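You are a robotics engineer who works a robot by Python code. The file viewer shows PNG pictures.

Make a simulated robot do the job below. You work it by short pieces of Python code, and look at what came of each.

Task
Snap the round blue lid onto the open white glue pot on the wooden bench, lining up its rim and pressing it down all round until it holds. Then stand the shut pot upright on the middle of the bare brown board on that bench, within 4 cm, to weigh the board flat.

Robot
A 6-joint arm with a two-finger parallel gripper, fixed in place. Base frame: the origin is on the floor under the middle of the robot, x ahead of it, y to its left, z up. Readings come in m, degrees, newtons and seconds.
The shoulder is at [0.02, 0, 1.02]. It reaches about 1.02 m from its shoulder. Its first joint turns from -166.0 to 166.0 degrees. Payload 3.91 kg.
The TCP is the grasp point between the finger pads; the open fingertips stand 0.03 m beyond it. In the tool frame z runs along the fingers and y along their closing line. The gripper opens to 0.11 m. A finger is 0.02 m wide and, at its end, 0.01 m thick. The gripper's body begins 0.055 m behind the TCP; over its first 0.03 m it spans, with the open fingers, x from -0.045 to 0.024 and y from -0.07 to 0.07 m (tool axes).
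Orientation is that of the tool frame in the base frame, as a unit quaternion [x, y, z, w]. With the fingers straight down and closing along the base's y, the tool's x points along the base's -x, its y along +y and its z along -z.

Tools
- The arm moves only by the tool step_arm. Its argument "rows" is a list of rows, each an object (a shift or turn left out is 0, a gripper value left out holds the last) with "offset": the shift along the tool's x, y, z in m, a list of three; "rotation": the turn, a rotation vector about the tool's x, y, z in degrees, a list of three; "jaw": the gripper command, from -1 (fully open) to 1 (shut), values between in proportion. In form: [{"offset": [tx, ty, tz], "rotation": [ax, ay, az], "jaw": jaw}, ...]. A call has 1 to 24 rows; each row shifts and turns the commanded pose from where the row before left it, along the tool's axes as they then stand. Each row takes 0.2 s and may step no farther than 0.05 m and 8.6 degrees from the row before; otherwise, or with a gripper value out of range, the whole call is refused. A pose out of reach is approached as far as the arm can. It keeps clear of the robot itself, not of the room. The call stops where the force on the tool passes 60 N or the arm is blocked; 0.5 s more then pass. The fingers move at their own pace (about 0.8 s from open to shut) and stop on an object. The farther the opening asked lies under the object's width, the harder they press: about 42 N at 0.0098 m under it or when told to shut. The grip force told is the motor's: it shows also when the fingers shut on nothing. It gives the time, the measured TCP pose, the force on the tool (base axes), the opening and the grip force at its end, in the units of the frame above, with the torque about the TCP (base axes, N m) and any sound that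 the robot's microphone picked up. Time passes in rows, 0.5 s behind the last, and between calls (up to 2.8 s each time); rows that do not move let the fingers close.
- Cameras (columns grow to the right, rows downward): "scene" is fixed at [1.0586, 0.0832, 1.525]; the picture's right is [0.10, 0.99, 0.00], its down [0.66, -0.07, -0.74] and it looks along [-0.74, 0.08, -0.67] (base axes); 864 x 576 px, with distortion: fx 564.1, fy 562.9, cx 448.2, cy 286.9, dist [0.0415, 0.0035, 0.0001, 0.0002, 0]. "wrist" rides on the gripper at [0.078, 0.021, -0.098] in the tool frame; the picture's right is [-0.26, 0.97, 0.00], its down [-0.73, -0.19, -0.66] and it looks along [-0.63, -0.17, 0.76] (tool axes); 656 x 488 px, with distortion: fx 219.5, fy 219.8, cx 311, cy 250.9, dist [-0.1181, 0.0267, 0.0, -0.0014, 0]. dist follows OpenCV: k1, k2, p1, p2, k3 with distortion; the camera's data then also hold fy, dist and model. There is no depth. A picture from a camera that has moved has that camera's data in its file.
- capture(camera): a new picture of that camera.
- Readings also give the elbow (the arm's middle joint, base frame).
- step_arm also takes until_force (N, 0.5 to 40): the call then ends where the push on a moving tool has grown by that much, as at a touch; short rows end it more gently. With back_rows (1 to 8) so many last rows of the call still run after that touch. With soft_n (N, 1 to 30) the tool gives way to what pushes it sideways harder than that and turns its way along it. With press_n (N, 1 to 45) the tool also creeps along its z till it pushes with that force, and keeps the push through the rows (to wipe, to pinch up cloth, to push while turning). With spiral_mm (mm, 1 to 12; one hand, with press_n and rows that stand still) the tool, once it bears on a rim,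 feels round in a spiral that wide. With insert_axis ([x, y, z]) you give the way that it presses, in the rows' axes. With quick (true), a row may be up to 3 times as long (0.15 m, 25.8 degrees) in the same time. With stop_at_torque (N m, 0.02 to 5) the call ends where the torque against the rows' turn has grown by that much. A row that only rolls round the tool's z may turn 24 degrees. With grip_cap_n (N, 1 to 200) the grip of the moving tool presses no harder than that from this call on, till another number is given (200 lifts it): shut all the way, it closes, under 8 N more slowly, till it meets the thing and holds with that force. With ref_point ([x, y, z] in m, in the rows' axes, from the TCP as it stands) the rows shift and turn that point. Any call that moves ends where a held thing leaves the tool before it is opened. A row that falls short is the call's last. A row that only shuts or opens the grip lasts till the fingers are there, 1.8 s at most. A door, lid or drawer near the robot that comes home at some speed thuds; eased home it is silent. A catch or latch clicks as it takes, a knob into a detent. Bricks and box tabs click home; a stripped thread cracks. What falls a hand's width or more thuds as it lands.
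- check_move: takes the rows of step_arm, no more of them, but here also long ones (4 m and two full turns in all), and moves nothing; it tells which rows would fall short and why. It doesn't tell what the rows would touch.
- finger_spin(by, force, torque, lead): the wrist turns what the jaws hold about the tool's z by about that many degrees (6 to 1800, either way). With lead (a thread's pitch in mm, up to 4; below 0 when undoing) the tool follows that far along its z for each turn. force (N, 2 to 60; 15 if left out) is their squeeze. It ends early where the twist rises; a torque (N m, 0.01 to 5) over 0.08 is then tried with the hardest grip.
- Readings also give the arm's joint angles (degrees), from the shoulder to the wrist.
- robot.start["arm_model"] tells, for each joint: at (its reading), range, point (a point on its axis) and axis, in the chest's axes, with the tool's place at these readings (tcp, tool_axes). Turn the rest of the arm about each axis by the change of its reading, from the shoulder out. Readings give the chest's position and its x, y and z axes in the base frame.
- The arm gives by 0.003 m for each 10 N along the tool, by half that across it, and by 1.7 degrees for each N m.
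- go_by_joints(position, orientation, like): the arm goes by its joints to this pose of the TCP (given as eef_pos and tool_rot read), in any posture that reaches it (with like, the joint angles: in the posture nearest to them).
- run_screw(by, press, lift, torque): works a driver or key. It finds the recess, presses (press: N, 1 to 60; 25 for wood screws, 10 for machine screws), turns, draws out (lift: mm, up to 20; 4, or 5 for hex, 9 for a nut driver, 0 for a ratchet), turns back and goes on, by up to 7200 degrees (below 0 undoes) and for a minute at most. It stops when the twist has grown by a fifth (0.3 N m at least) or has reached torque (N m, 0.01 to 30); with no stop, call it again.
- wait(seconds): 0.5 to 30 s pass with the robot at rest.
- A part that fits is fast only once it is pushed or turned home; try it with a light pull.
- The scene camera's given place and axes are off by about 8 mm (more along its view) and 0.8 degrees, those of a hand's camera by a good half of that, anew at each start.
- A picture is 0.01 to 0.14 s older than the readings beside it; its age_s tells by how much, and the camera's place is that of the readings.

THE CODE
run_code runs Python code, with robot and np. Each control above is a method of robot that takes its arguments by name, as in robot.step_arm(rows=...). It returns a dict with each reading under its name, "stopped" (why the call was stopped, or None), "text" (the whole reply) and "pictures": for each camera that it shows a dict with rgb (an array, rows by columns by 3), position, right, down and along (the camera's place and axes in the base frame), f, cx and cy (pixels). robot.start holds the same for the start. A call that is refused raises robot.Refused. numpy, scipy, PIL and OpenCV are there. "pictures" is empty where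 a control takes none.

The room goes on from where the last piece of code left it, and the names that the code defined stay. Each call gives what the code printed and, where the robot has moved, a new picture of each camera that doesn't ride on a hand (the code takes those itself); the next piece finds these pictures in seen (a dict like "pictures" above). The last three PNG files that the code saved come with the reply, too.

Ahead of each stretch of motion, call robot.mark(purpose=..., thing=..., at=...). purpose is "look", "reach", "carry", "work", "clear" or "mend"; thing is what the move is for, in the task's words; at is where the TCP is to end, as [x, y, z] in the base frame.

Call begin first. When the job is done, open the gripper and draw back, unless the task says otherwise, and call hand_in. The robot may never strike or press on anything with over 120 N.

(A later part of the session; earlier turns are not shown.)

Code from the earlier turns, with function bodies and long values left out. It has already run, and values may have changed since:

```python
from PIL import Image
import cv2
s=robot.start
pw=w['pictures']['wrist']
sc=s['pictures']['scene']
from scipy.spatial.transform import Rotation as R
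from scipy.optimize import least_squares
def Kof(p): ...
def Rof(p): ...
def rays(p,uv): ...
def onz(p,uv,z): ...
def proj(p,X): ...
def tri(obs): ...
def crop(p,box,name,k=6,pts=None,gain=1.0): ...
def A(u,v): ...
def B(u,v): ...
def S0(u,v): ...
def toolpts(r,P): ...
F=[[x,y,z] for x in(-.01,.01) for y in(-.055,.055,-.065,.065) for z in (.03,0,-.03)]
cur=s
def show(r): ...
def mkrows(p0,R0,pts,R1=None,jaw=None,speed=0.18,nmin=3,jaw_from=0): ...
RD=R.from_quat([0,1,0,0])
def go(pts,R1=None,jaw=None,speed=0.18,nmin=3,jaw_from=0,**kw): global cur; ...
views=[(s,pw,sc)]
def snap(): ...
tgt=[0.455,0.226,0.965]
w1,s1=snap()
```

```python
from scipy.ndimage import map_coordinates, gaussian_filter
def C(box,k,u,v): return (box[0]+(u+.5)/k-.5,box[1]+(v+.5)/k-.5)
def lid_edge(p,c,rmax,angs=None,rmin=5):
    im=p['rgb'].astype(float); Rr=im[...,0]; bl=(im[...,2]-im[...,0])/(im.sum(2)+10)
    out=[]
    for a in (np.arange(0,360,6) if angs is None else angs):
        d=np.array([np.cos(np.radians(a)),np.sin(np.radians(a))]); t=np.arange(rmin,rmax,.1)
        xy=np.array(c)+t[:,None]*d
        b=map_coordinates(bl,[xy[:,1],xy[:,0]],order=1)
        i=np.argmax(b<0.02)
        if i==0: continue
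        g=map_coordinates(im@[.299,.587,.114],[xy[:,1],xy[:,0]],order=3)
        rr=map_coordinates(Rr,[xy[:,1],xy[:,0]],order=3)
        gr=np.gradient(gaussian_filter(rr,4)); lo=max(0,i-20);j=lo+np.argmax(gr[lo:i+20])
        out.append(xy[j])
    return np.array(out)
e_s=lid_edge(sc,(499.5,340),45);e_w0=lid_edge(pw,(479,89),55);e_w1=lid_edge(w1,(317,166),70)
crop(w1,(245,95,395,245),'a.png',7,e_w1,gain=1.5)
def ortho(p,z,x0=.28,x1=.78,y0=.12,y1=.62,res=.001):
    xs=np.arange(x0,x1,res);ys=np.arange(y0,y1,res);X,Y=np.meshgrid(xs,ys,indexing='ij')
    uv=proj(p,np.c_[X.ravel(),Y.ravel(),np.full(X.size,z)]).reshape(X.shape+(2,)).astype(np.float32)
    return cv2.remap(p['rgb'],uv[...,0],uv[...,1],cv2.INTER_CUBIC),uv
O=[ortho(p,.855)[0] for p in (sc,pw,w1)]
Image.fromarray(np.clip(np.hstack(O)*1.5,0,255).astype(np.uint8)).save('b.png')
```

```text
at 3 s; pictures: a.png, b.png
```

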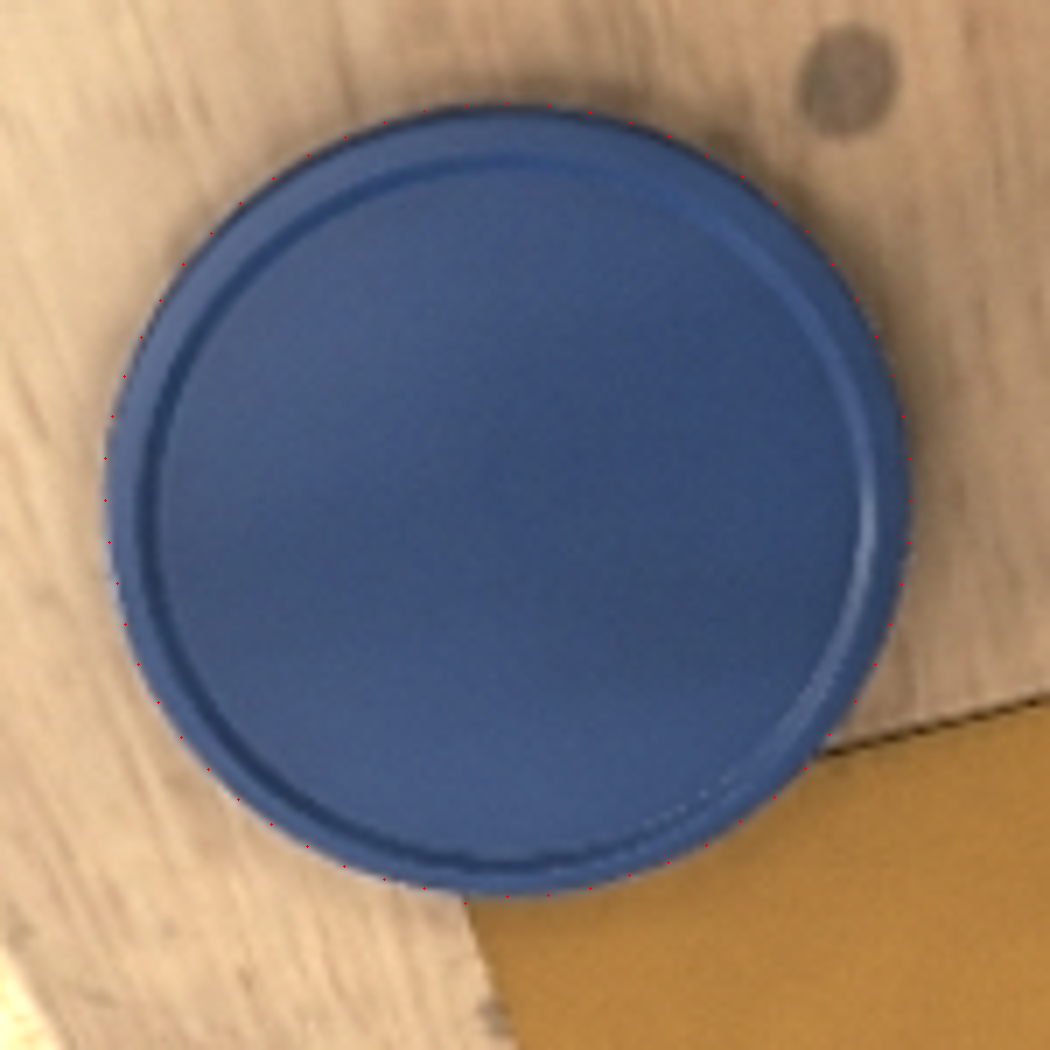

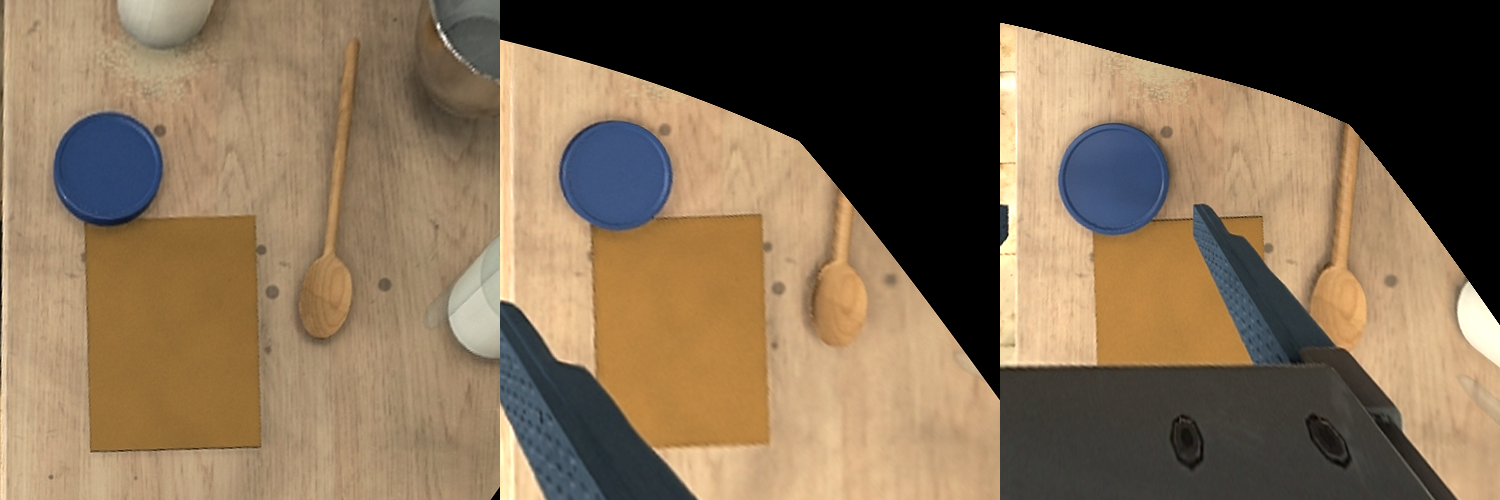

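```python
def patch(p,X,half,res=.001):
    t=np.arange(-half,half+1)*res;A_,B_=np.meshgrid(X[0]+t,X[1]+t,indexing='ij')
    uv=proj(p,np.c_[A_.ravel(),B_.ravel(),np.full(A_.size,X[2])]).reshape(A_.shape+(2,)).astype(np.float32)
    H,W=p['rgb'].shape[:2]
    if uv.min()<1 or uv[...,0].max()>W-2 or uv[...,1].max()>H-2: return None
    g=np.log(p['rgb'].astype(np.float32)@np.float32([.299,.587,.114])+10)
    g=cv2.remap(g,uv[...,0],uv[...,1],cv2.INTER_CUBIC)
    return gaussian_filter(g,1.0)-gaussian_filter(g,7)
def match(pa,pb,X,half=13,srch=10,thr=.75):
    a=patch(pa,X,half+srch);b=patch(pb,X,half+srch)
    if a is None or b is None: return None
    m=cv2.matchTemplate(b,a[srch:-srch,srch:-srch].copy(),cv2.TM_CCOEFF_NORMED);i,j=np.unravel_index(m.argmax(),m.shape)
    if m[i,j]<thr or min(i,j)<1 or max(i,j)>2*srch-1: return None
    cx_=m[i-1,j]-2*m[i,j]+m[i+1,j];cy_=m[i,j-1]-2*m[i,j]+m[i,j+1]
    if cx_>-.02 or cy_>-.02: return None
    di=.5*(m[i-1,j]-m[i+1,j])/cx_;dj=.5*(m[i,j-1]-m[i,j+1])/cy_
    return proj(pb,[X[0]+(i+di-srch)*.001,X[1]+(j+dj-srch)*.001,X[2]])[0],m[i,j]
def free(x,y,lid=True):
    if lid and np.hypot(x-.452,y-.228)<.078: return False
    if np.hypot(x-.27,y-.283)<.075: return False
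    if .48<x<.745 and .19<y<.392: return False
    if .30<x<.54 and abs(y-(.475-(x-.32)*.11))<.032: return False
    if .52<x<.645 and .405<y<.50: return False
    if y<.15 or y>.54: return False
    return True
LM=[]  # list of dict view->uv   ('s' scene, ints wrist views)
for x in np.arange(.33,.74,.018):
    for y in np.arange(.15,.55,.018):
        if not free(x,y): continue
        X=np.array([x,y,.855]);o={'s':proj(sc,X)[0]}
        for k,p in ((0,pw),(1,w1)):
            m=match(sc,p,X,srch=12)
            if m: o[k]=m[0]
        if len(o)>1: LM.append(o)
print(len(LM),sum(0 in o for o in LM),sum(1 in o for o in LM))
bw=(215,90);cw=(440,160)
LM+=[{'s':B(356,100),0:A(440,68),1:C(bw,5,756,83)},{'s':B(765,353),0:A(624,418),1:C(cw,6,172,256)},{'s':B(848,462),0:A(603,535)},{'s':B(903,630),0:A(532,681)},{'s':B(855,384),0:A(679,443),1:C(cw,6,270,294)}]
# fingertip inner corners in the wrist picture (sx, sy, uv)
FW=[(1,-1,C((150,205),8,657,127)),(-1,-1,C((150,205),8,757,295)),(1,1,C((385,165),8,132,121)),(-1,1,C((385,165),8,135,335))]
FS=[(0,-1,-1,C((195,95),7,334,715)),(0,-1,1,C((195,95),7,981,686)),(1,-1,-1,C((445,255),9,181,487)),(1,-1,1,C((445,255),9,838,441))]
Rw_nom=RD.inv().as_matrix()@Rof(pw); Rw_nom=R.from_matrix([Rw_nom,RD.inv().as_matrix()@Rof(w1)]).mean().as_matrix(); tw_nom=np.array([.078,.021,-.098])
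def mkcam(p,pos,M):
    q=dict(p);q['position']=pos;q['right'],q['down'],q['along']=M.T;return q
EDG={'s':e_s,0:e_w0,1:e_w1}
def sil_res(p,e,c,r,z0,z1,tilt=(0,0)):
    # distance of rays from a short upright cylinder
    d=rays(p,e);o=p['position']-np.array([c[0],c[1],z0])
    Rt=R.from_rotvec([tilt[0],tilt[1],0]).inv();d=Rt.apply(d);o=Rt.apply(o)
    ta=(z1-z0-o[2])/d[:,2];tb=(0-o[2])/d[:,2]
    t=np.clip(-(d[:,:2]@o[:2])/(d[:,:2]**2).sum(1),ta,tb)
    return (np.linalg.norm(o[:2]+d[:,:2]*t[:,None],axis=1)-r)/t*p['f']
def unpack(x):
    n=len(views)
    S=mkcam(sc,sc['position']+x[0:3],R.from_rotvec(x[3:6]).as_matrix()@Rof(sc))
    tw=tw_nom+x[6:9];Rw=R.from_rotvec(x[9:12]).as_matrix()@Rw_nom
    cams={'s':S};T=[]
    for k,(r,p,_) in enumerate(views):
        d=x[24+6*k:30+6*k];Rt=R.from_rotvec(d[3:])*R.from_quat(r['tool_rot']);pt=np.array(r['eef_pos'])+d[:3]
        T.append((pt,Rt));cams[k]=mkcam(p,pt+Rt.apply(tw),Rt.as_matrix()@Rw)
    return cams,T,mkcam(pw,tw,Rw)
def resid(x,parts=False):
    cams,T,Wt=unpack(x);zt,lx,ly,lr,lh,fw,fz,bias=x[12:20];P={}
    P['prior']=np.r_[x[0:3]/.008,x[3:6]/.012,x[6:9]/.005,x[9:12]/.007,(lh-.009)/.003,(fw-.0095)/.001,(fz-.03)/.0007,bias/.2,x[20:22]/.01,x[22:24]]
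    pr=[]
    for k,(r,p,_) in enumerate(views):
        d=x[24+6*k:30+6*k];pr+=list(d[:3]/.0005)+list(d[3:]/.0015)
        pr+=list((T[k][0]+T[k][1].apply(tw_nom)-p['position'])/.0009)
    P['pose']=np.array(pr)
    X=onz(cams['s'],[o['s'] for o in LM],zt);rr=[]
    for k in range(len(views)):
        idx=[i for i,o in enumerate(LM) if k in o]
        if idx: rr+=list(((onz(cams[k],[LM[i][k] for i in idx],zt)-X[idx])[:,:2]/[.0009,.0005]).ravel())
    P['lm']=np.array(rr)
    P['fw']=np.concatenate([(proj(Wt,[a*fw,b*.055,fz])[0]-uv)/.5 for a,b,uv in FW])
    P['fs']=np.concatenate([(proj(cams['s'],T[k][0]+T[k][1].apply([a*fw,b*.055,fz]))[0]-uv)/.4 for k,a,b,uv in FS])
    for k,e in EDG.items(): P['lid%s'%k]=(sil_res(cams[k],e,(lx,ly),lr,zt,zt+lh,x[20:22])-bias)/.4
    return P if parts else np.concatenate(list(P.values()))
def solve(x0):
    x0=np.r_[x0,np.zeros(24+6*len(views)-len(x0))]
    o=least_squares(resid,x0,loss='soft_l1',x_scale=.001,f_scale=1.5)
    sd=np.sqrt(np.diag(np.linalg.inv(o.jac.T@o.jac)));x=o.x
    np.set_printoptions(precision=4,suppress=True,linewidth=150)
    print('scene',x[:6],sd[:6]);print('wrist',x[6:12],sd[6:12]);print('zt,lx,ly,lr,lh,fw,fz,bias,tilt',x[12:22],sd[12:22]);print(x[24:].reshape(-1,6))
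    print({k:round(float(np.sqrt((v**2).mean())),2) for k,v in resid(x,True).items()})
    return x
x0=np.zeros(24);x0[12:19]=[.855,.455,.228,.053,.009,.0095,.03]
xs=solve(x0);print(resid(xs,True)['fw'],resid(xs,True)['fs'])
```

```text
98 54 83
scene [ 0.0017  0.0053  0.0039  0.0016 -0.0118  0.0062] [0.0016 0.0019 0.0016 0.001  0.0012 0.0025]
wrist [-0.0053 -0.0045  0.0047 -0.0029 -0.0014  0.0013] [0.0003 0.0003 0.0008 0.0012 0.0013 0.0023]
zt,lx,ly,lr,lh,fw,fz,bias,tilt [ 0.8493  0.4603  0.2294  0.0534  0.0099  0.0095  0.03   -0.0754 -0.0033 -0.0313] [0.001  0.0006 0.0006 0.0002 0.0002 0.0002 0.0007 0.1068 0.004  0.0029]
[[-0.0002  0.001  -0.0006  0.0006 -0.0003  0.    ]
 [ 0.0005 -0.0007  0.0001 -0.0008  0.0003  0.0001]]
{'prior': 0.87, 'pose': 0.88, 'lm': 0.36, 'fw': 0.95, 'fs': 0.76, 'lids': 0.46, 'lid0': 0.37, 'lid1': 0.78}
[ 1.1875 -0.7553  0.9897 -0.0109 -1.4235  0.1677 -1.2258  0.8671] [ 0.8453 -0.4045 -0.3187 -0.6696  0.988  -1.3839 -0.4096 -0.2768]
at 3 s; pictures: none, as the robot has not moved
```

```python
robot.mark(purpose='reach',thing='round blue lid',at=[0.460,0.2297,0.883])
go([[0.4598,0.2301,0.901]],R1=RD,jaw=-1,speed=.1)
w2,s2=snap()
print(w2['position'])
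crop(w2,(200,110,440,310),'a.png',5,gain=1.5)
crop(s2,(445,270,565,390),'b.png',9,gain=1.8)
```

```text
time: 4.4
eef_pos: [0.459, 0.228, 0.902]
tool_rot: [0.0, 1.0, 0.0, 0.0]
contact_force: [0.6, 0.1, -0.2]
moment: [0.01, -0.01, -0.02]
opening: 0.1099
grasp_force: 0.1
joint angles: [-27.4, 33.5, 0.0, 96.4, 0.0, 50.1, 27.4]
elbow: [0.2028, 0.0944, 1.3864]
joints allow a turn about the tool's z of: [140.0, -200.0]
chest position: [-0.0008, 0.0008, 1.0194]
chest axes: [[1.0, 0.0, 0.0], [0.0, 1.0, 0.0], [0.0, 0.0, 1.0]]
[0.3803 0.2488 1.    ]
at 4 s; pictures: scene, a.png, b.png
```

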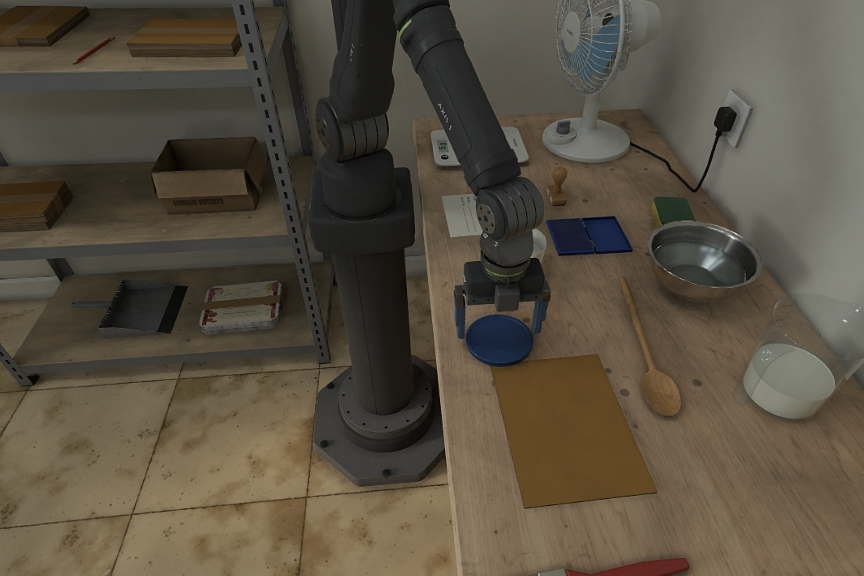

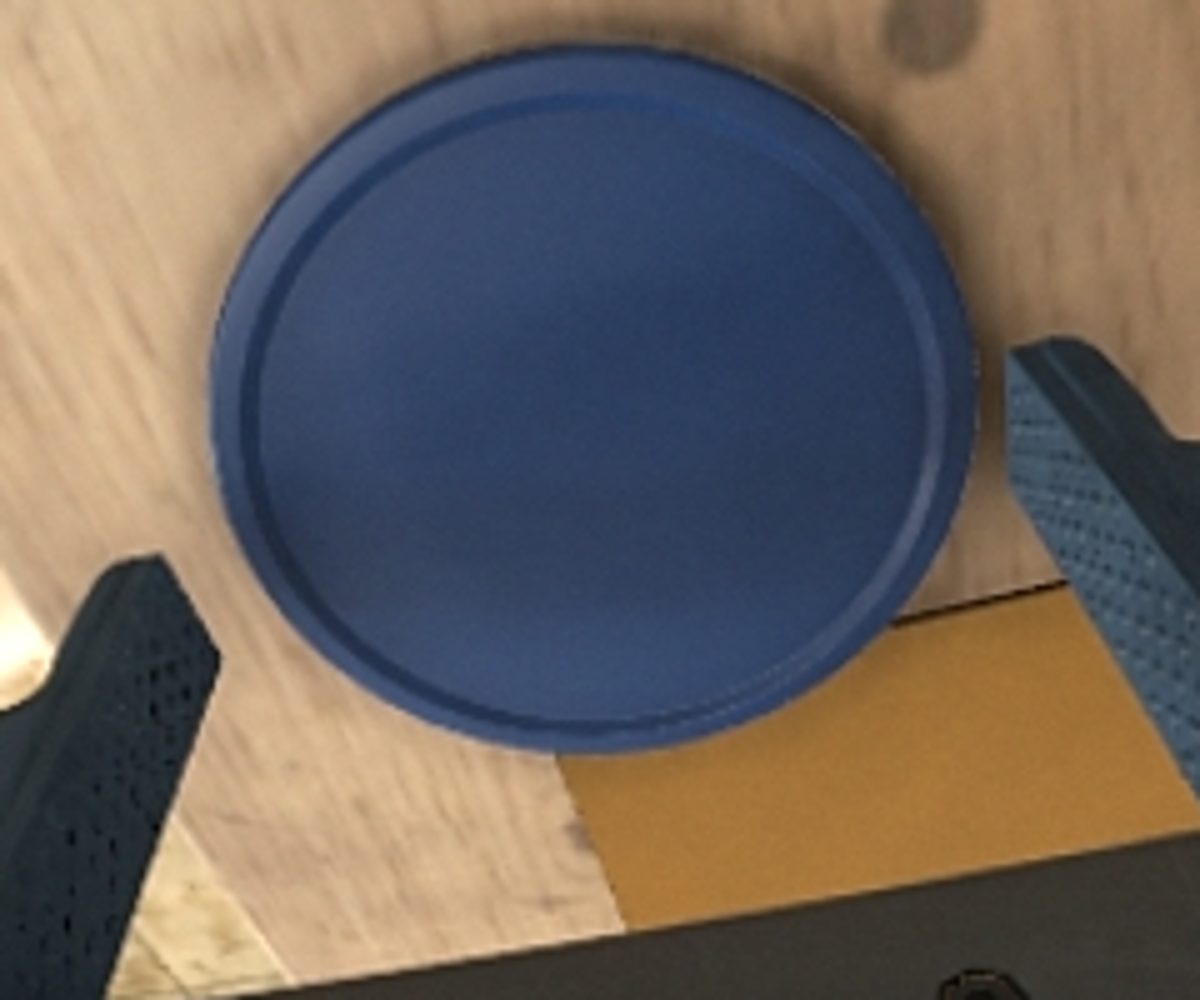

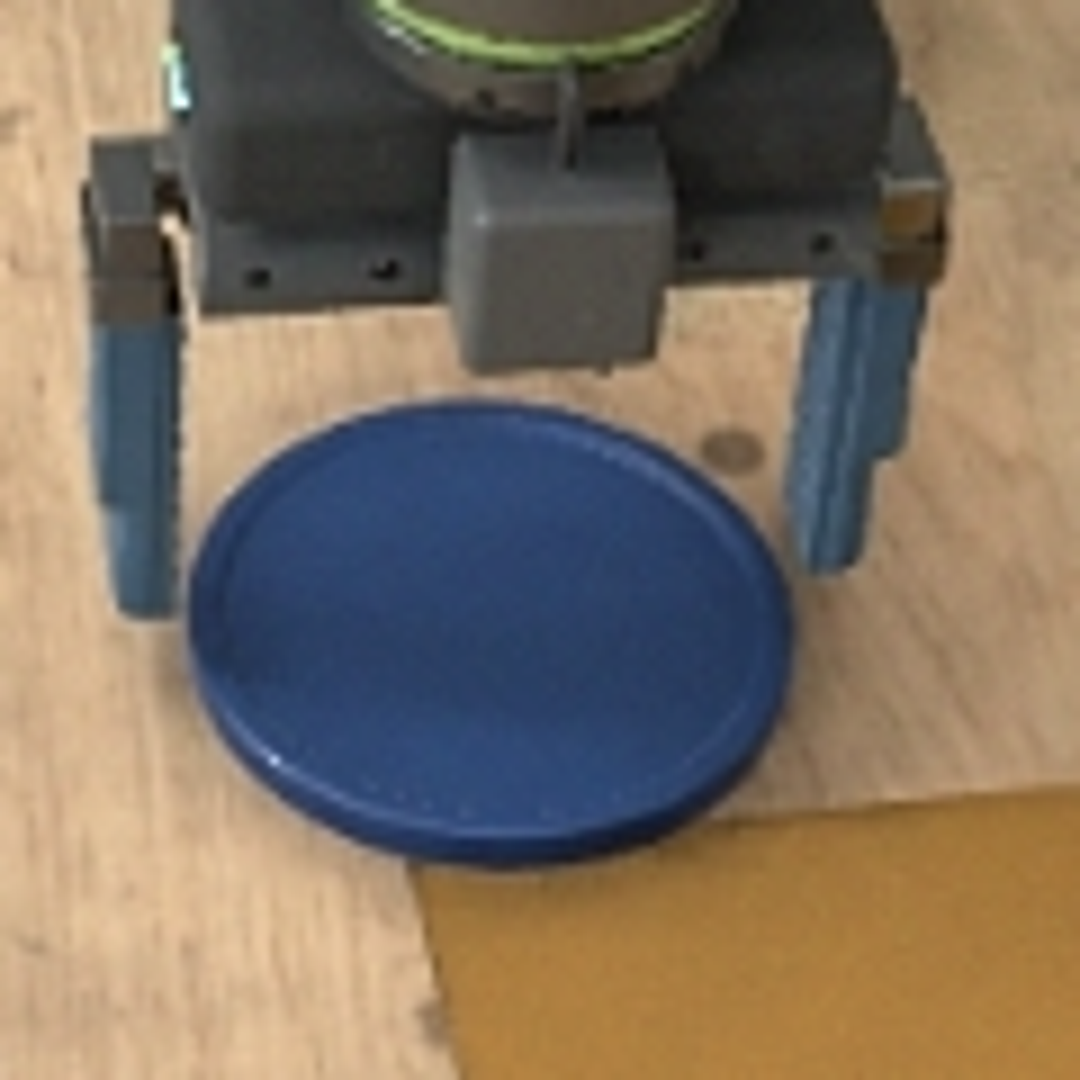

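```python
def resid(x,parts=False):
    cams,T,Wt=unpack(x);zt,lx,ly,lr,lh,fw,fz,bias=x[12:20];P={}
    P['prior']=np.r_[x[0:3]/.008,x[3:6]/.012,x[6:9]/.005,x[9:12]/.007,(lh-.009)/.003,(fw-.0095)/.001,(fz-.03)/.0007,bias/.2,x[20:22]/.02,(x[22]-.001)/.001,x[23]/.0003]
    pr=[]
    for k,(r,p,_) in enumerate(views):
        d=x[24+6*k:30+6*k];pr+=list(d[:3]/.0008)+list(d[3:]/.001)
        pr+=list((T[k][0]+T[k][1].apply(tw_nom)-p['position'])/.001)
    P['pose']=np.array(pr)
    X=onz(cams['s'],[o['s'] for o in LM],zt);rr=[]
    for k in range(len(views)):
        idx=[i for i,o in enumerate(LM) if k in o]
        if idx: rr+=list(((onz(cams[k],[LM[i][k] for i in idx],zt)-X[idx])[:,:2]/[.0006,.0003]).ravel())
    P['lm']=np.array(rr);ho=.055+x[23]
    P['fw']=np.concatenate([(proj(Wt,[a*fw,b*ho,fz])[0]-uv)/.5 for a,b,uv in FW])
    P['fs']=np.concatenate([(proj(cams['s'],T[k][0]+T[k][1].apply([a*fw,b*ho,fz]))[0]-uv)/.4 for k,a,b,uv in FS])
    for k,e in EDG.items(): P['lid%s'%k]=(sil_res(cams[k],e,(lx,ly),lr,zt+x[22],zt+x[22]+lh,x[20:22])-bias)/.4
    return P if parts else np.concatenate(list(P.values()))
def addmatches(k):
    cams,_,_=unpack(np.r_[xs,np.zeros(24+6*len(views)-len(xs))]);n=0
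    for o in LM:
        m=match(cams['s'],cams[k],onz(cams['s'],o['s'],xs[12])[0],srch=5)
        if m:o[k]=m[0];n+=1
    print('matches',n)
addmatches(2)
EDG[2]=lid_edge(w2,(318.5,189.5),81)
FS+=[(2,-1,-1,C((445,270),9,175,619)),(2,-1,1,C((445,270),9,801,575))]
xs=solve(xs)
cams,T,Wt=unpack(xs)
print('tcp est',T[2][0],'lid-tcp',np.r_[xs[13:15],xs[12]]-T[2][0])
print(resid(xs,True)['fw'],resid(xs,True)['fs'])
```

```text
matches 48
scene [ 0.0031  0.0048  0.0041  0.0021 -0.0105  0.0054] [0.0016 0.0015 0.0016 0.0006 0.0008 0.0022]
wrist [-0.0048 -0.0041  0.0038 -0.0019 -0.0013  0.0022] [0.0003 0.0003 0.0008 0.0007 0.0008 0.0021]
zt,lx,ly,lr,lh,fw,fz,bias,tilt [ 0.8493  0.4603  0.2297  0.0537  0.0074  0.0095  0.03    0.0477  0.0033 -0.0194] [0.0009 0.0005 0.0005 0.0002 0.0004 0.0002 0.0007 0.0853 0.0031 0.0027]
[[-0.0003  0.0011 -0.0004  0.0005 -0.0006  0.    ]
 [ 0.0006 -0.0004 -0.0004 -0.0004  0.0003  0.0003]
 [-0.     -0.0003 -0.0001 -0.0001  0.0002 -0.0002]]
{'prior': 0.73, 'pose': 0.53, 'lm': 0.52, 'fw': 0.58, 'fs': 0.56, 'lids': 0.37, 'lid0': 0.26, 'lid1': 0.72, 'lid2': 1.32}
tcp est [0.459  0.2277 0.9019] lid-tcp [ 0.0013  0.002  -0.0526]
[ 0.4791 -0.3939  0.1856 -0.0025 -1.1001  0.1505 -0.8778  0.5172] [ 0.0595 -0.1681  1.2003 -0.525  -0.0712 -0.221   0.2762  0.6554 -0.0084 -0.7223  0.8558 -0.4643]
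at 4 s; pictures: none, as the robot has not moved
```

```python
print(resid(xs,True)['lid2'].round(1))
def rel(steps,jaw=None,**kw):
    global cur
    Rt=R.from_quat(cur['tool_rot']);rows=[]
    for d in steps:
        row={'offset':Rt.inv().apply(d).tolist()}
        if jaw is not None: row['jaw']=jaw
        rows.append(row)
    cur=robot.step_arm(rows=rows,**kw);show(cur);return cur
robot.mark(purpose='reach',thing='round blue lid',at=[0.4603,0.2297,0.881])
rel([[.0008,.0012,-.002],[.0005,.0008,-.003],[0,0,-.004],[0,0,-.004],[0,0,-.004],[0,0,-.0025],[0,0,-.0015]],until_force=4)
w3,s3=snap()
crop(w3,(200,110,440,310),'a.png',5,gain=1.5)
crop(s3,(445,270,565,390),'b.png',9,gain=1.8)
```

```text
[-0.7 -0.2 -0.8 -0.4 -0.7 -0.   5.7 -0.6 -0.3 -0.1 -0.1 -0.1 -0.5  0.8  0.3  0.1  4.5  0.1  0.7 -0.1 -0.4  0.3 -0.4 -0.1 -0.1 -0.2 -0.5  0.2 -2.2
 -1.1 -1.8  0.6  0.6  0.9  1.2  0.8  1.1  0.2  0.2 -0.1 -0.2 -0.1  1.8 -0.2 -0.8 -1.6 -1.  -1.2 -1.2 -0.4 -0.8  0.1 -0.1 -0.3  4.4  0.7  0.5  0.2
  0.3 -0.8]
time: 6.1
eef_pos: [0.4609, 0.2313, 0.8886]
tool_rot: [0.0, 1.0, -0.001, 0.0]
contact_force: [-0.5, 0.2, 0.9]
moment: [0.0, 0.02, 0.0]
opening: 0.1099
grasp_force: 0.0
joint angles: [-27.7, 35.1, 0.0, 96.1, -0.1, 48.8, 27.7]
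elbow: [0.2102, 0.0995, 1.3804]
joints allow a turn about the tool's z of: [140.0, -200.0]
chest position: [-0.0008, 0.0008, 1.0194]
chest axes: [[1.0, 0.0, 0.0], [0.0, 1.0, 0.0], [0.0, 0.0, 1.0]]
stopped in row 6: the force on the tool changed by as much as was asked; the commanded pose now lies on the row's line, as far along as the tool got
at 6 s; pictures: scene, a.png, b.png
```

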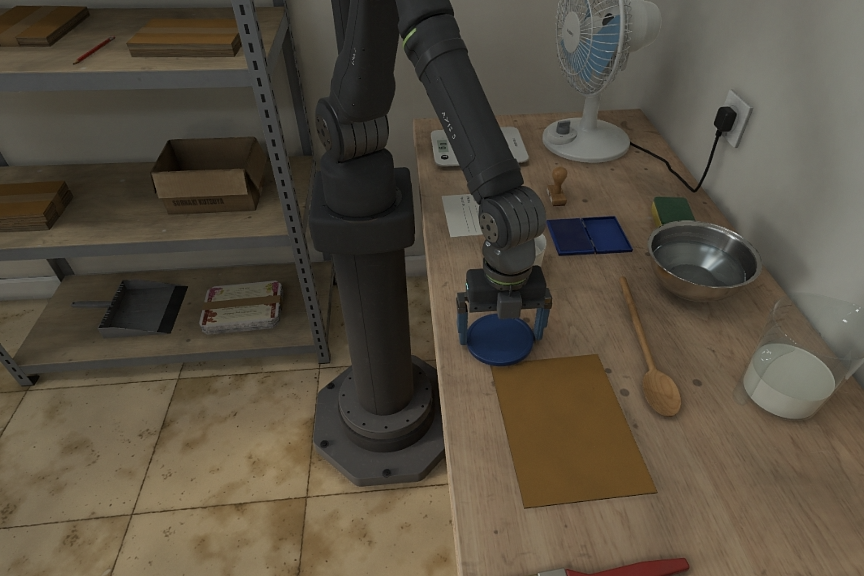

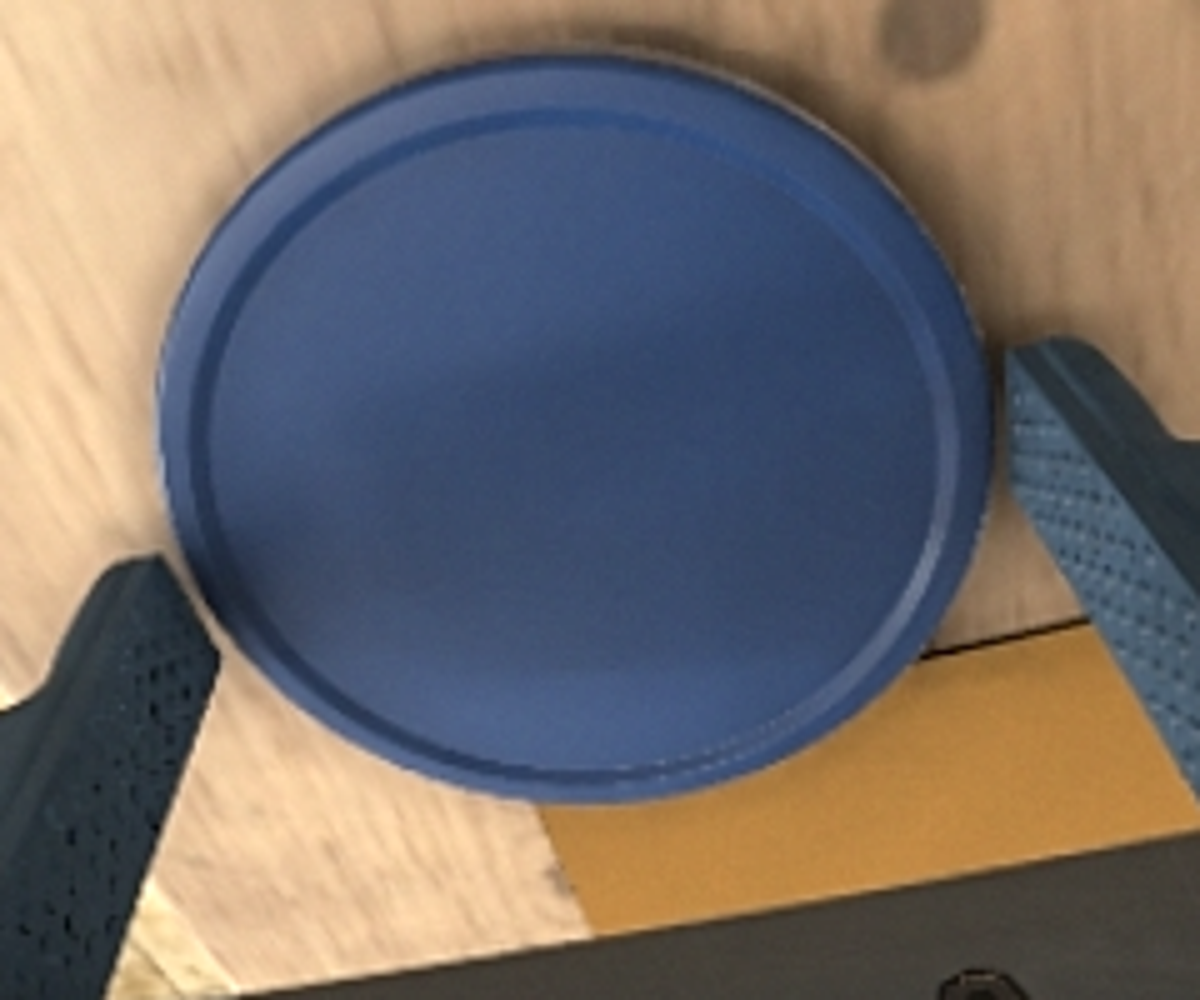

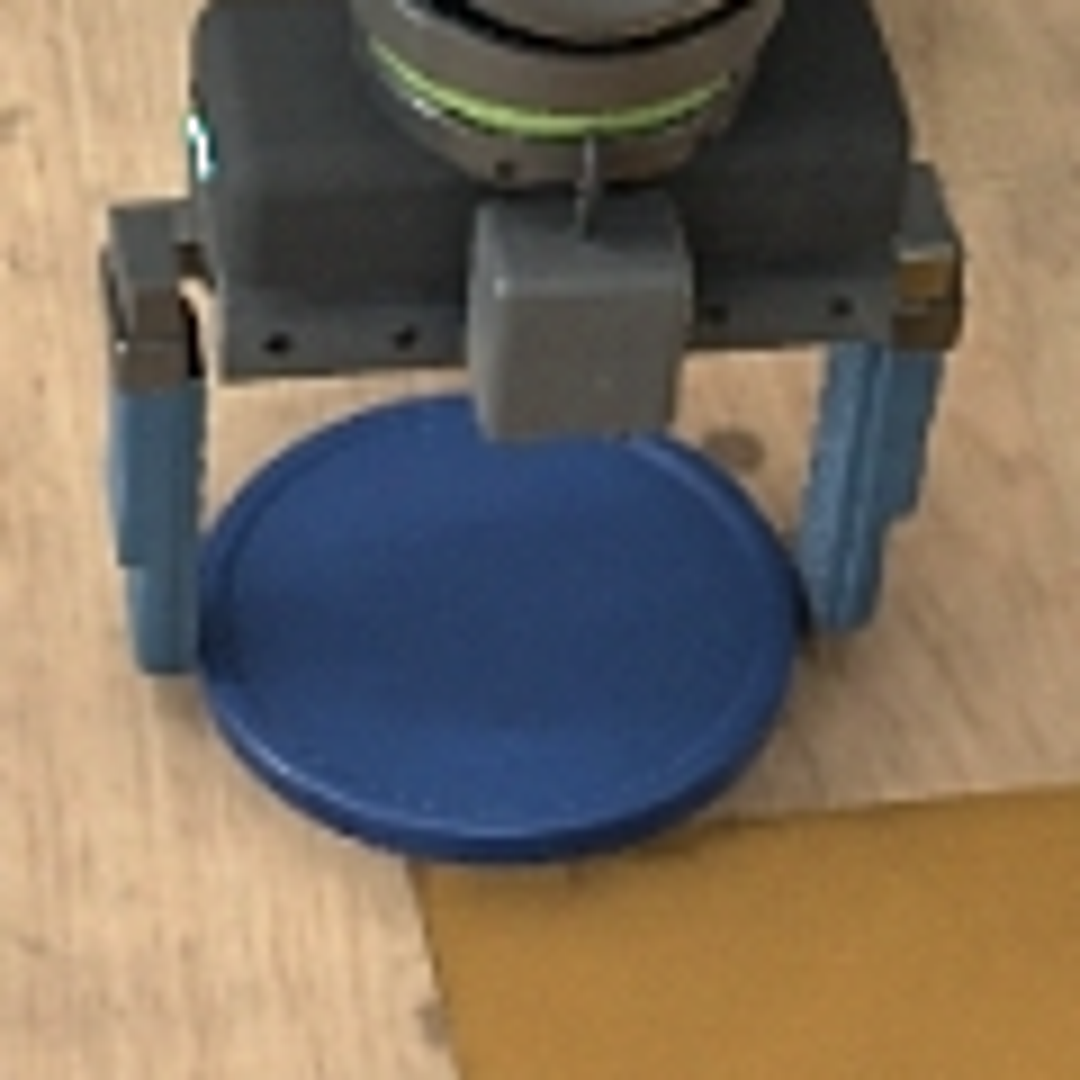

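```python
print(w3['position'])
addmatches(3)
FS+=[(3,-1,-1,C((445,270),9,195,674)),(3,-1,1,C((445,270),9,816,631))]
xs=solve(xs)
cams,T,Wt=unpack(xs)
print('tcp est',T[2][0],T[3][0],'lid-tcp',np.r_[xs[13:15],xs[12]]-T[3][0])
e3=lid_edge(w3,(315,195.5),86)
def fitlid(cam,e,x0,r=None,h=.0075,ts=.05):
    def f(y): return np.r_[sil_res(cam,e,y[:2],y[5],y[2],y[2]+h,y[3:5])/.4,y[3:5]/ts,(y[5]-(r or xs[15]))/.0001]
    o=least_squares(f,np.r_[x0,0,0,xs[15]],loss='soft_l1',x_scale=.001)
    print(o.x,np.sqrt(np.diag(np.linalg.inv(o.jac.T@o.jac))),np.median(abs(o.fun)));return o.x
y=fitlid(cams[3],e3,[.46,.23,.851]);print(y[:3]-T[3][0])
y=fitlid(cams[2],EDG[2],[.46,.23,.851]);print(y[:3]-T[2][0])
crop(w3,(220,205,270,255),'a.png',16,gain=2)
crop(w3,(375,165,425,215),'b.png',16,gain=2)
```

```text
[0.3842 0.2528 0.9872]
matches 36
scene [ 0.0035  0.0047  0.0043  0.0021 -0.0105  0.0053] [0.0014 0.0014 0.0016 0.0006 0.0007 0.0021]
wrist [-0.0048 -0.0041  0.0037 -0.0021 -0.0015  0.0023] [0.0003 0.0003 0.0008 0.0006 0.0007 0.002 ]
zt,lx,ly,lr,lh,fw,fz,bias,tilt [ 0.8491  0.4603  0.2298  0.0538  0.0074  0.0095  0.03    0.0471  0.0033 -0.0194] [0.0008 0.0004 0.0004 0.0002 0.0004 0.0002 0.0007 0.0852 0.0031 0.0027]
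[[-0.0004  0.0011 -0.0004  0.0004 -0.0005 -0.0001]
 [ 0.0006 -0.0003 -0.0005 -0.0006  0.0005  0.0002]
 [-0.     -0.0002 -0.0002 -0.0003  0.0003 -0.0003]
 [ 0.0005 -0.0001  0.0004  0.0005 -0.0003  0.0002]]
{'prior': 0.73, 'pose': 0.51, 'lm': 0.49, 'fw': 0.63, 'fs': 0.49, 'lids': 0.37, 'lid0': 0.27, 'lid1': 0.72, 'lid2': 1.32}
tcp est [0.459  0.2278 0.9018] [0.4614 0.2312 0.889 ] lid-tcp [-0.0011 -0.0013 -0.0399]
[ 0.4605  0.2305  0.8529  0.0608 -0.002   0.0538] [0.0002 0.0001 0.0003 0.0044 0.0052 0.0001] 0.640109211905604
[-0.0009 -0.0007 -0.0362]
[ 0.4603  0.2298  0.8508  0.0049 -0.0238  0.0538] [0.0002 0.0001 0.0003 0.0054 0.0059 0.0001] 0.3976637679705351
[ 0.0014  0.002  -0.051 ]
at 6 s; pictures: a.png, b.png
```

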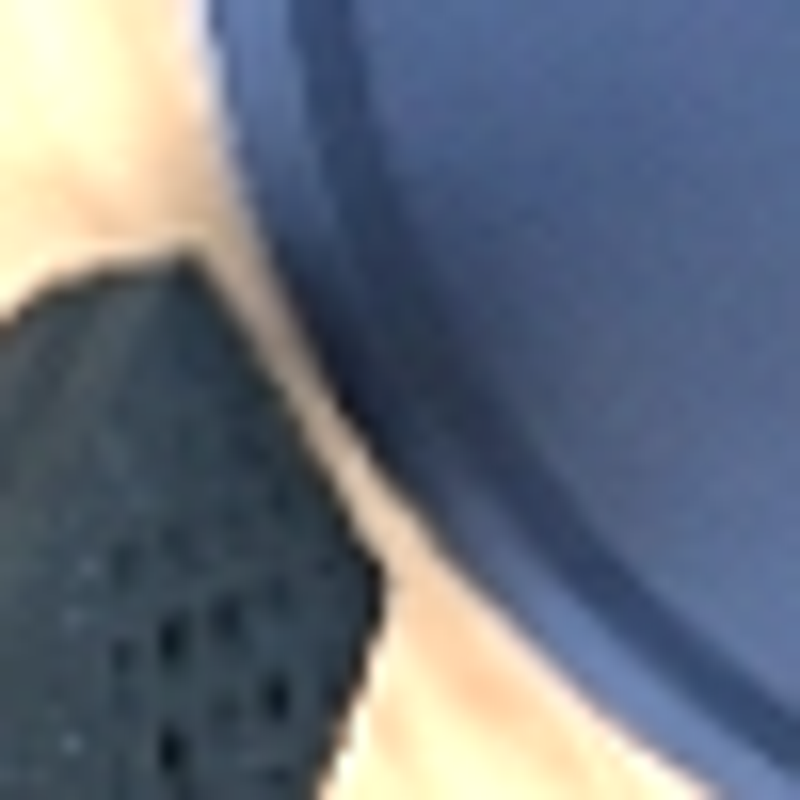

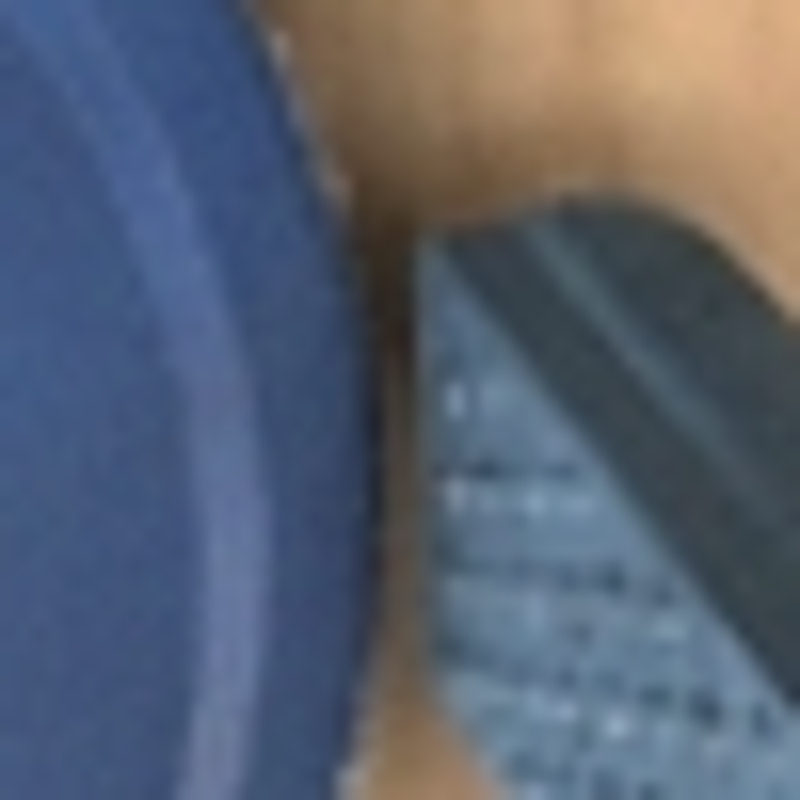

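```python
def edge2(p,c,rmax,angs=None,lin=True):
    e=lid_edge(p,c,rmax,angs);g=p['rgb'].astype(float)@[.299,.587,.114]
    if lin: g=(g/255)**2.2
    out=[]
    for q in e:
        d=(q-c)/np.linalg.norm(q-c);t=np.arange(-2.5,2.51,.1);n=np.array([-d[1],d[0]])
        v=np.mean([map_coordinates(g,(q+o*n+t[:,None]*d)[:,::-1].T,order=1) for o in(-1,0,1)],0)
        a,b=v[:8].mean(),v[-8:].mean()
        if b/a<(1.8 if lin else 1.3): continue
        out.append(q+d*(2.5-5*np.mean((v-a)/(b-a))))
    return np.array(out)
for p in (sc,s1):
  for lin in (True,False):
    e=edge2(p,np.array((499.5,340)),45,np.arange(0,360,3),lin)
    f=lambda y: sil_res(cams['s'],e,y[:2],y[2],.8503,.8503+y[3],(0,-.02))
    o=least_squares(f,[.46,.23,.053,.008],x_scale=.001);print(lin,len(e),o.x,o.fun.std())
# wrist views: radius by direction
for k,p,c,rm in((0,pw,(479,89),55),(1,w1,(317,166),70),(2,w2,(318.5,189.5),81)):
    e=edge2(p,np.array(c),rm,np.arange(0,360,10),False)
    X=onz(cams[k],e,.8545);ang=np.degrees(np.arctan2(X[:,1]-xs[14],X[:,0]-xs[13]))
    rr=sil_res(cams[k],e,xs[13:15],xs[15],.8503,.8583,(0,-.02))*np.linalg.norm(X-cams[k]['position'],axis=1)/219.5*1000
    print(k,[(int(a),round(b,2)) for a,b in zip(ang,rr.tolist())])
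g=s2['rgb'].astype(float)[...,0]
for row in (330,333,336,339): print(row,g[row,460:470],g[row,528:538])
```

```text
True 117 [0.4603 0.2301 0.0541 0.0084] 0.2653344307186879
False 117 [0.4602 0.2302 0.054  0.0084] 0.3079793752949746
True 117 [0.4603 0.2301 0.0541 0.0084] 0.2782258990974101
False 117 [0.4602 0.2302 0.054  0.0085] 0.30524879837555047
0 [(83, 0.99), (76, 1.61), (70, 1.65), (63, 1.41), (57, 1.0), (50, 1.36), (35, 0.55), (25, 0.43), (14, 0.01), (1, 0.27), (-12, 0.24), (-29, 0.28), (-45, -0.08), (-61, 0.49), (-75, 0.34), (-87, 0.56), (-98, 0.79), (-107, 0.78), (-115, 0.49), (-123, 0.53), (-130, 0.62), (-136, 0.5), (-143, 0.72), (-150, 0.75), (-157, 0.65), (-165, 0.44), (-174, 0.35), (175, 0.35), (164, 0.32), (151, 0.33), (137, 0.19), (123, 0.31), (111, 0.31), (100, 0.45), (91, 0.63)]
1 [(82, 0.51), (72, 0.03), (61, 0.08), (51, 0.27), (40, 1.31), (29, 0.21), (18, 0.33), (7, 0.05), (-3, 0.31), (-14, 0.38), (-25, -0.08), (-36, -0.06), (-47, -0.1), (-58, 0.05), (-69, -0.08), (-80, -0.1), (-91, -0.07), (-102, -0.44), (-112, -0.12), (-122, 0.5), (-132, 0.48), (-141, 0.73), (-150, 0.76), (-159, 0.57), (-168, 0.55), (-177, 0.3), (174, 0.33), (165, 0.33), (157, 0.42), (148, 0.63), (102, 0.64), (92, 1.32)]
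2 [(74, 0.12), (63, 0.34), (52, -0.22), (40, 0.13), (29, 0.22), (18, 0.09), (8, 0.07), (-2, 0.09), (-13, -0.13), (-24, -0.13), (-35, -0.07), (-46, -0.09), (-57, -0.04), (-69, -0.13), (-81, -0.08), (-92, -0.14), (-104, -0.59), (-115, -0.44), (-125, 0.36), (-136, 0.48), (-145, 0.87), (-154, 0.64), (-163, 0.27), (-171, 0.1), (-179, 0.09), (173, 0.16), (165, -0.16), (157, -0.31), (150, -0.01), (106, 0.73)]
330 [39. 35. 28. 38. 47. 79. 88. 53. 26. 26.] [22. 21. 48. 58. 49. 49. 52. 28. 32. 36.]
333 [37. 33. 30. 36. 44. 74. 43. 26. 24. 21.] [25. 22. 19. 27. 49. 49. 48. 37. 46. 46.]
336 [36. 31. 31. 36. 51. 61. 26. 22. 21. 18.] [20. 23. 19. 19. 28. 51. 58. 61. 60. 67.]
339 [104.  98.  92.  87.  85.  68.  27.  21.  21.  20.] [20. 22. 20. 19. 20. 41. 58. 65. 67. 69.]
at 6 s; pictures: none, as the robot has not moved
```

```python
robot.mark(purpose='mend',thing='round blue lid',at=[0.4605,0.2301,0.8805])
rel([[0,-.0001,.002],[-.0005,-.0008,.001],[-.0002,-.0002,0],[0,0,-.003],[0,0,-.0035],[0,0,-.003],[0,0,-.0018]],until_force=4)
w4,s4=snap();print(w4['position'])
crop(w4,(200,110,440,310),'a.png',5,gain=1.5)
crop(s4,(445,270,565,390),'b.png',9,gain=1.8)
```

```text
time: 7.8
eef_pos: [0.4595, 0.2293, 0.8891]
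tool_rot: [0.0, 1.0, 0.001, 0.0]
contact_force: [0.6, -0.1, 0.5]
moment: [0.04, 0.01, -0.01]
opening: 0.1099
grasp_force: 0.0
joint angles: [-27.5, 34.9, 0.0, 96.5, 0.1, 48.5, 27.4]
elbow: [0.2094, 0.0993, 1.3838]
joints allow a turn about the tool's z of: [140.0, -200.0]
chest position: [-0.0008, 0.0008, 1.0194]
chest axes: [[1.0, 0.0, 0.0], [0.0, 1.0, 0.0], [0.0, 0.0, 1.0]]
stopped in row 6: the force on the tool changed by as much as was asked; the commanded pose now lies on the row's line, as far along as the tool got
[0.3812 0.2503 0.9865]
at 8 s; pictures: scene, a.png, b.png
```

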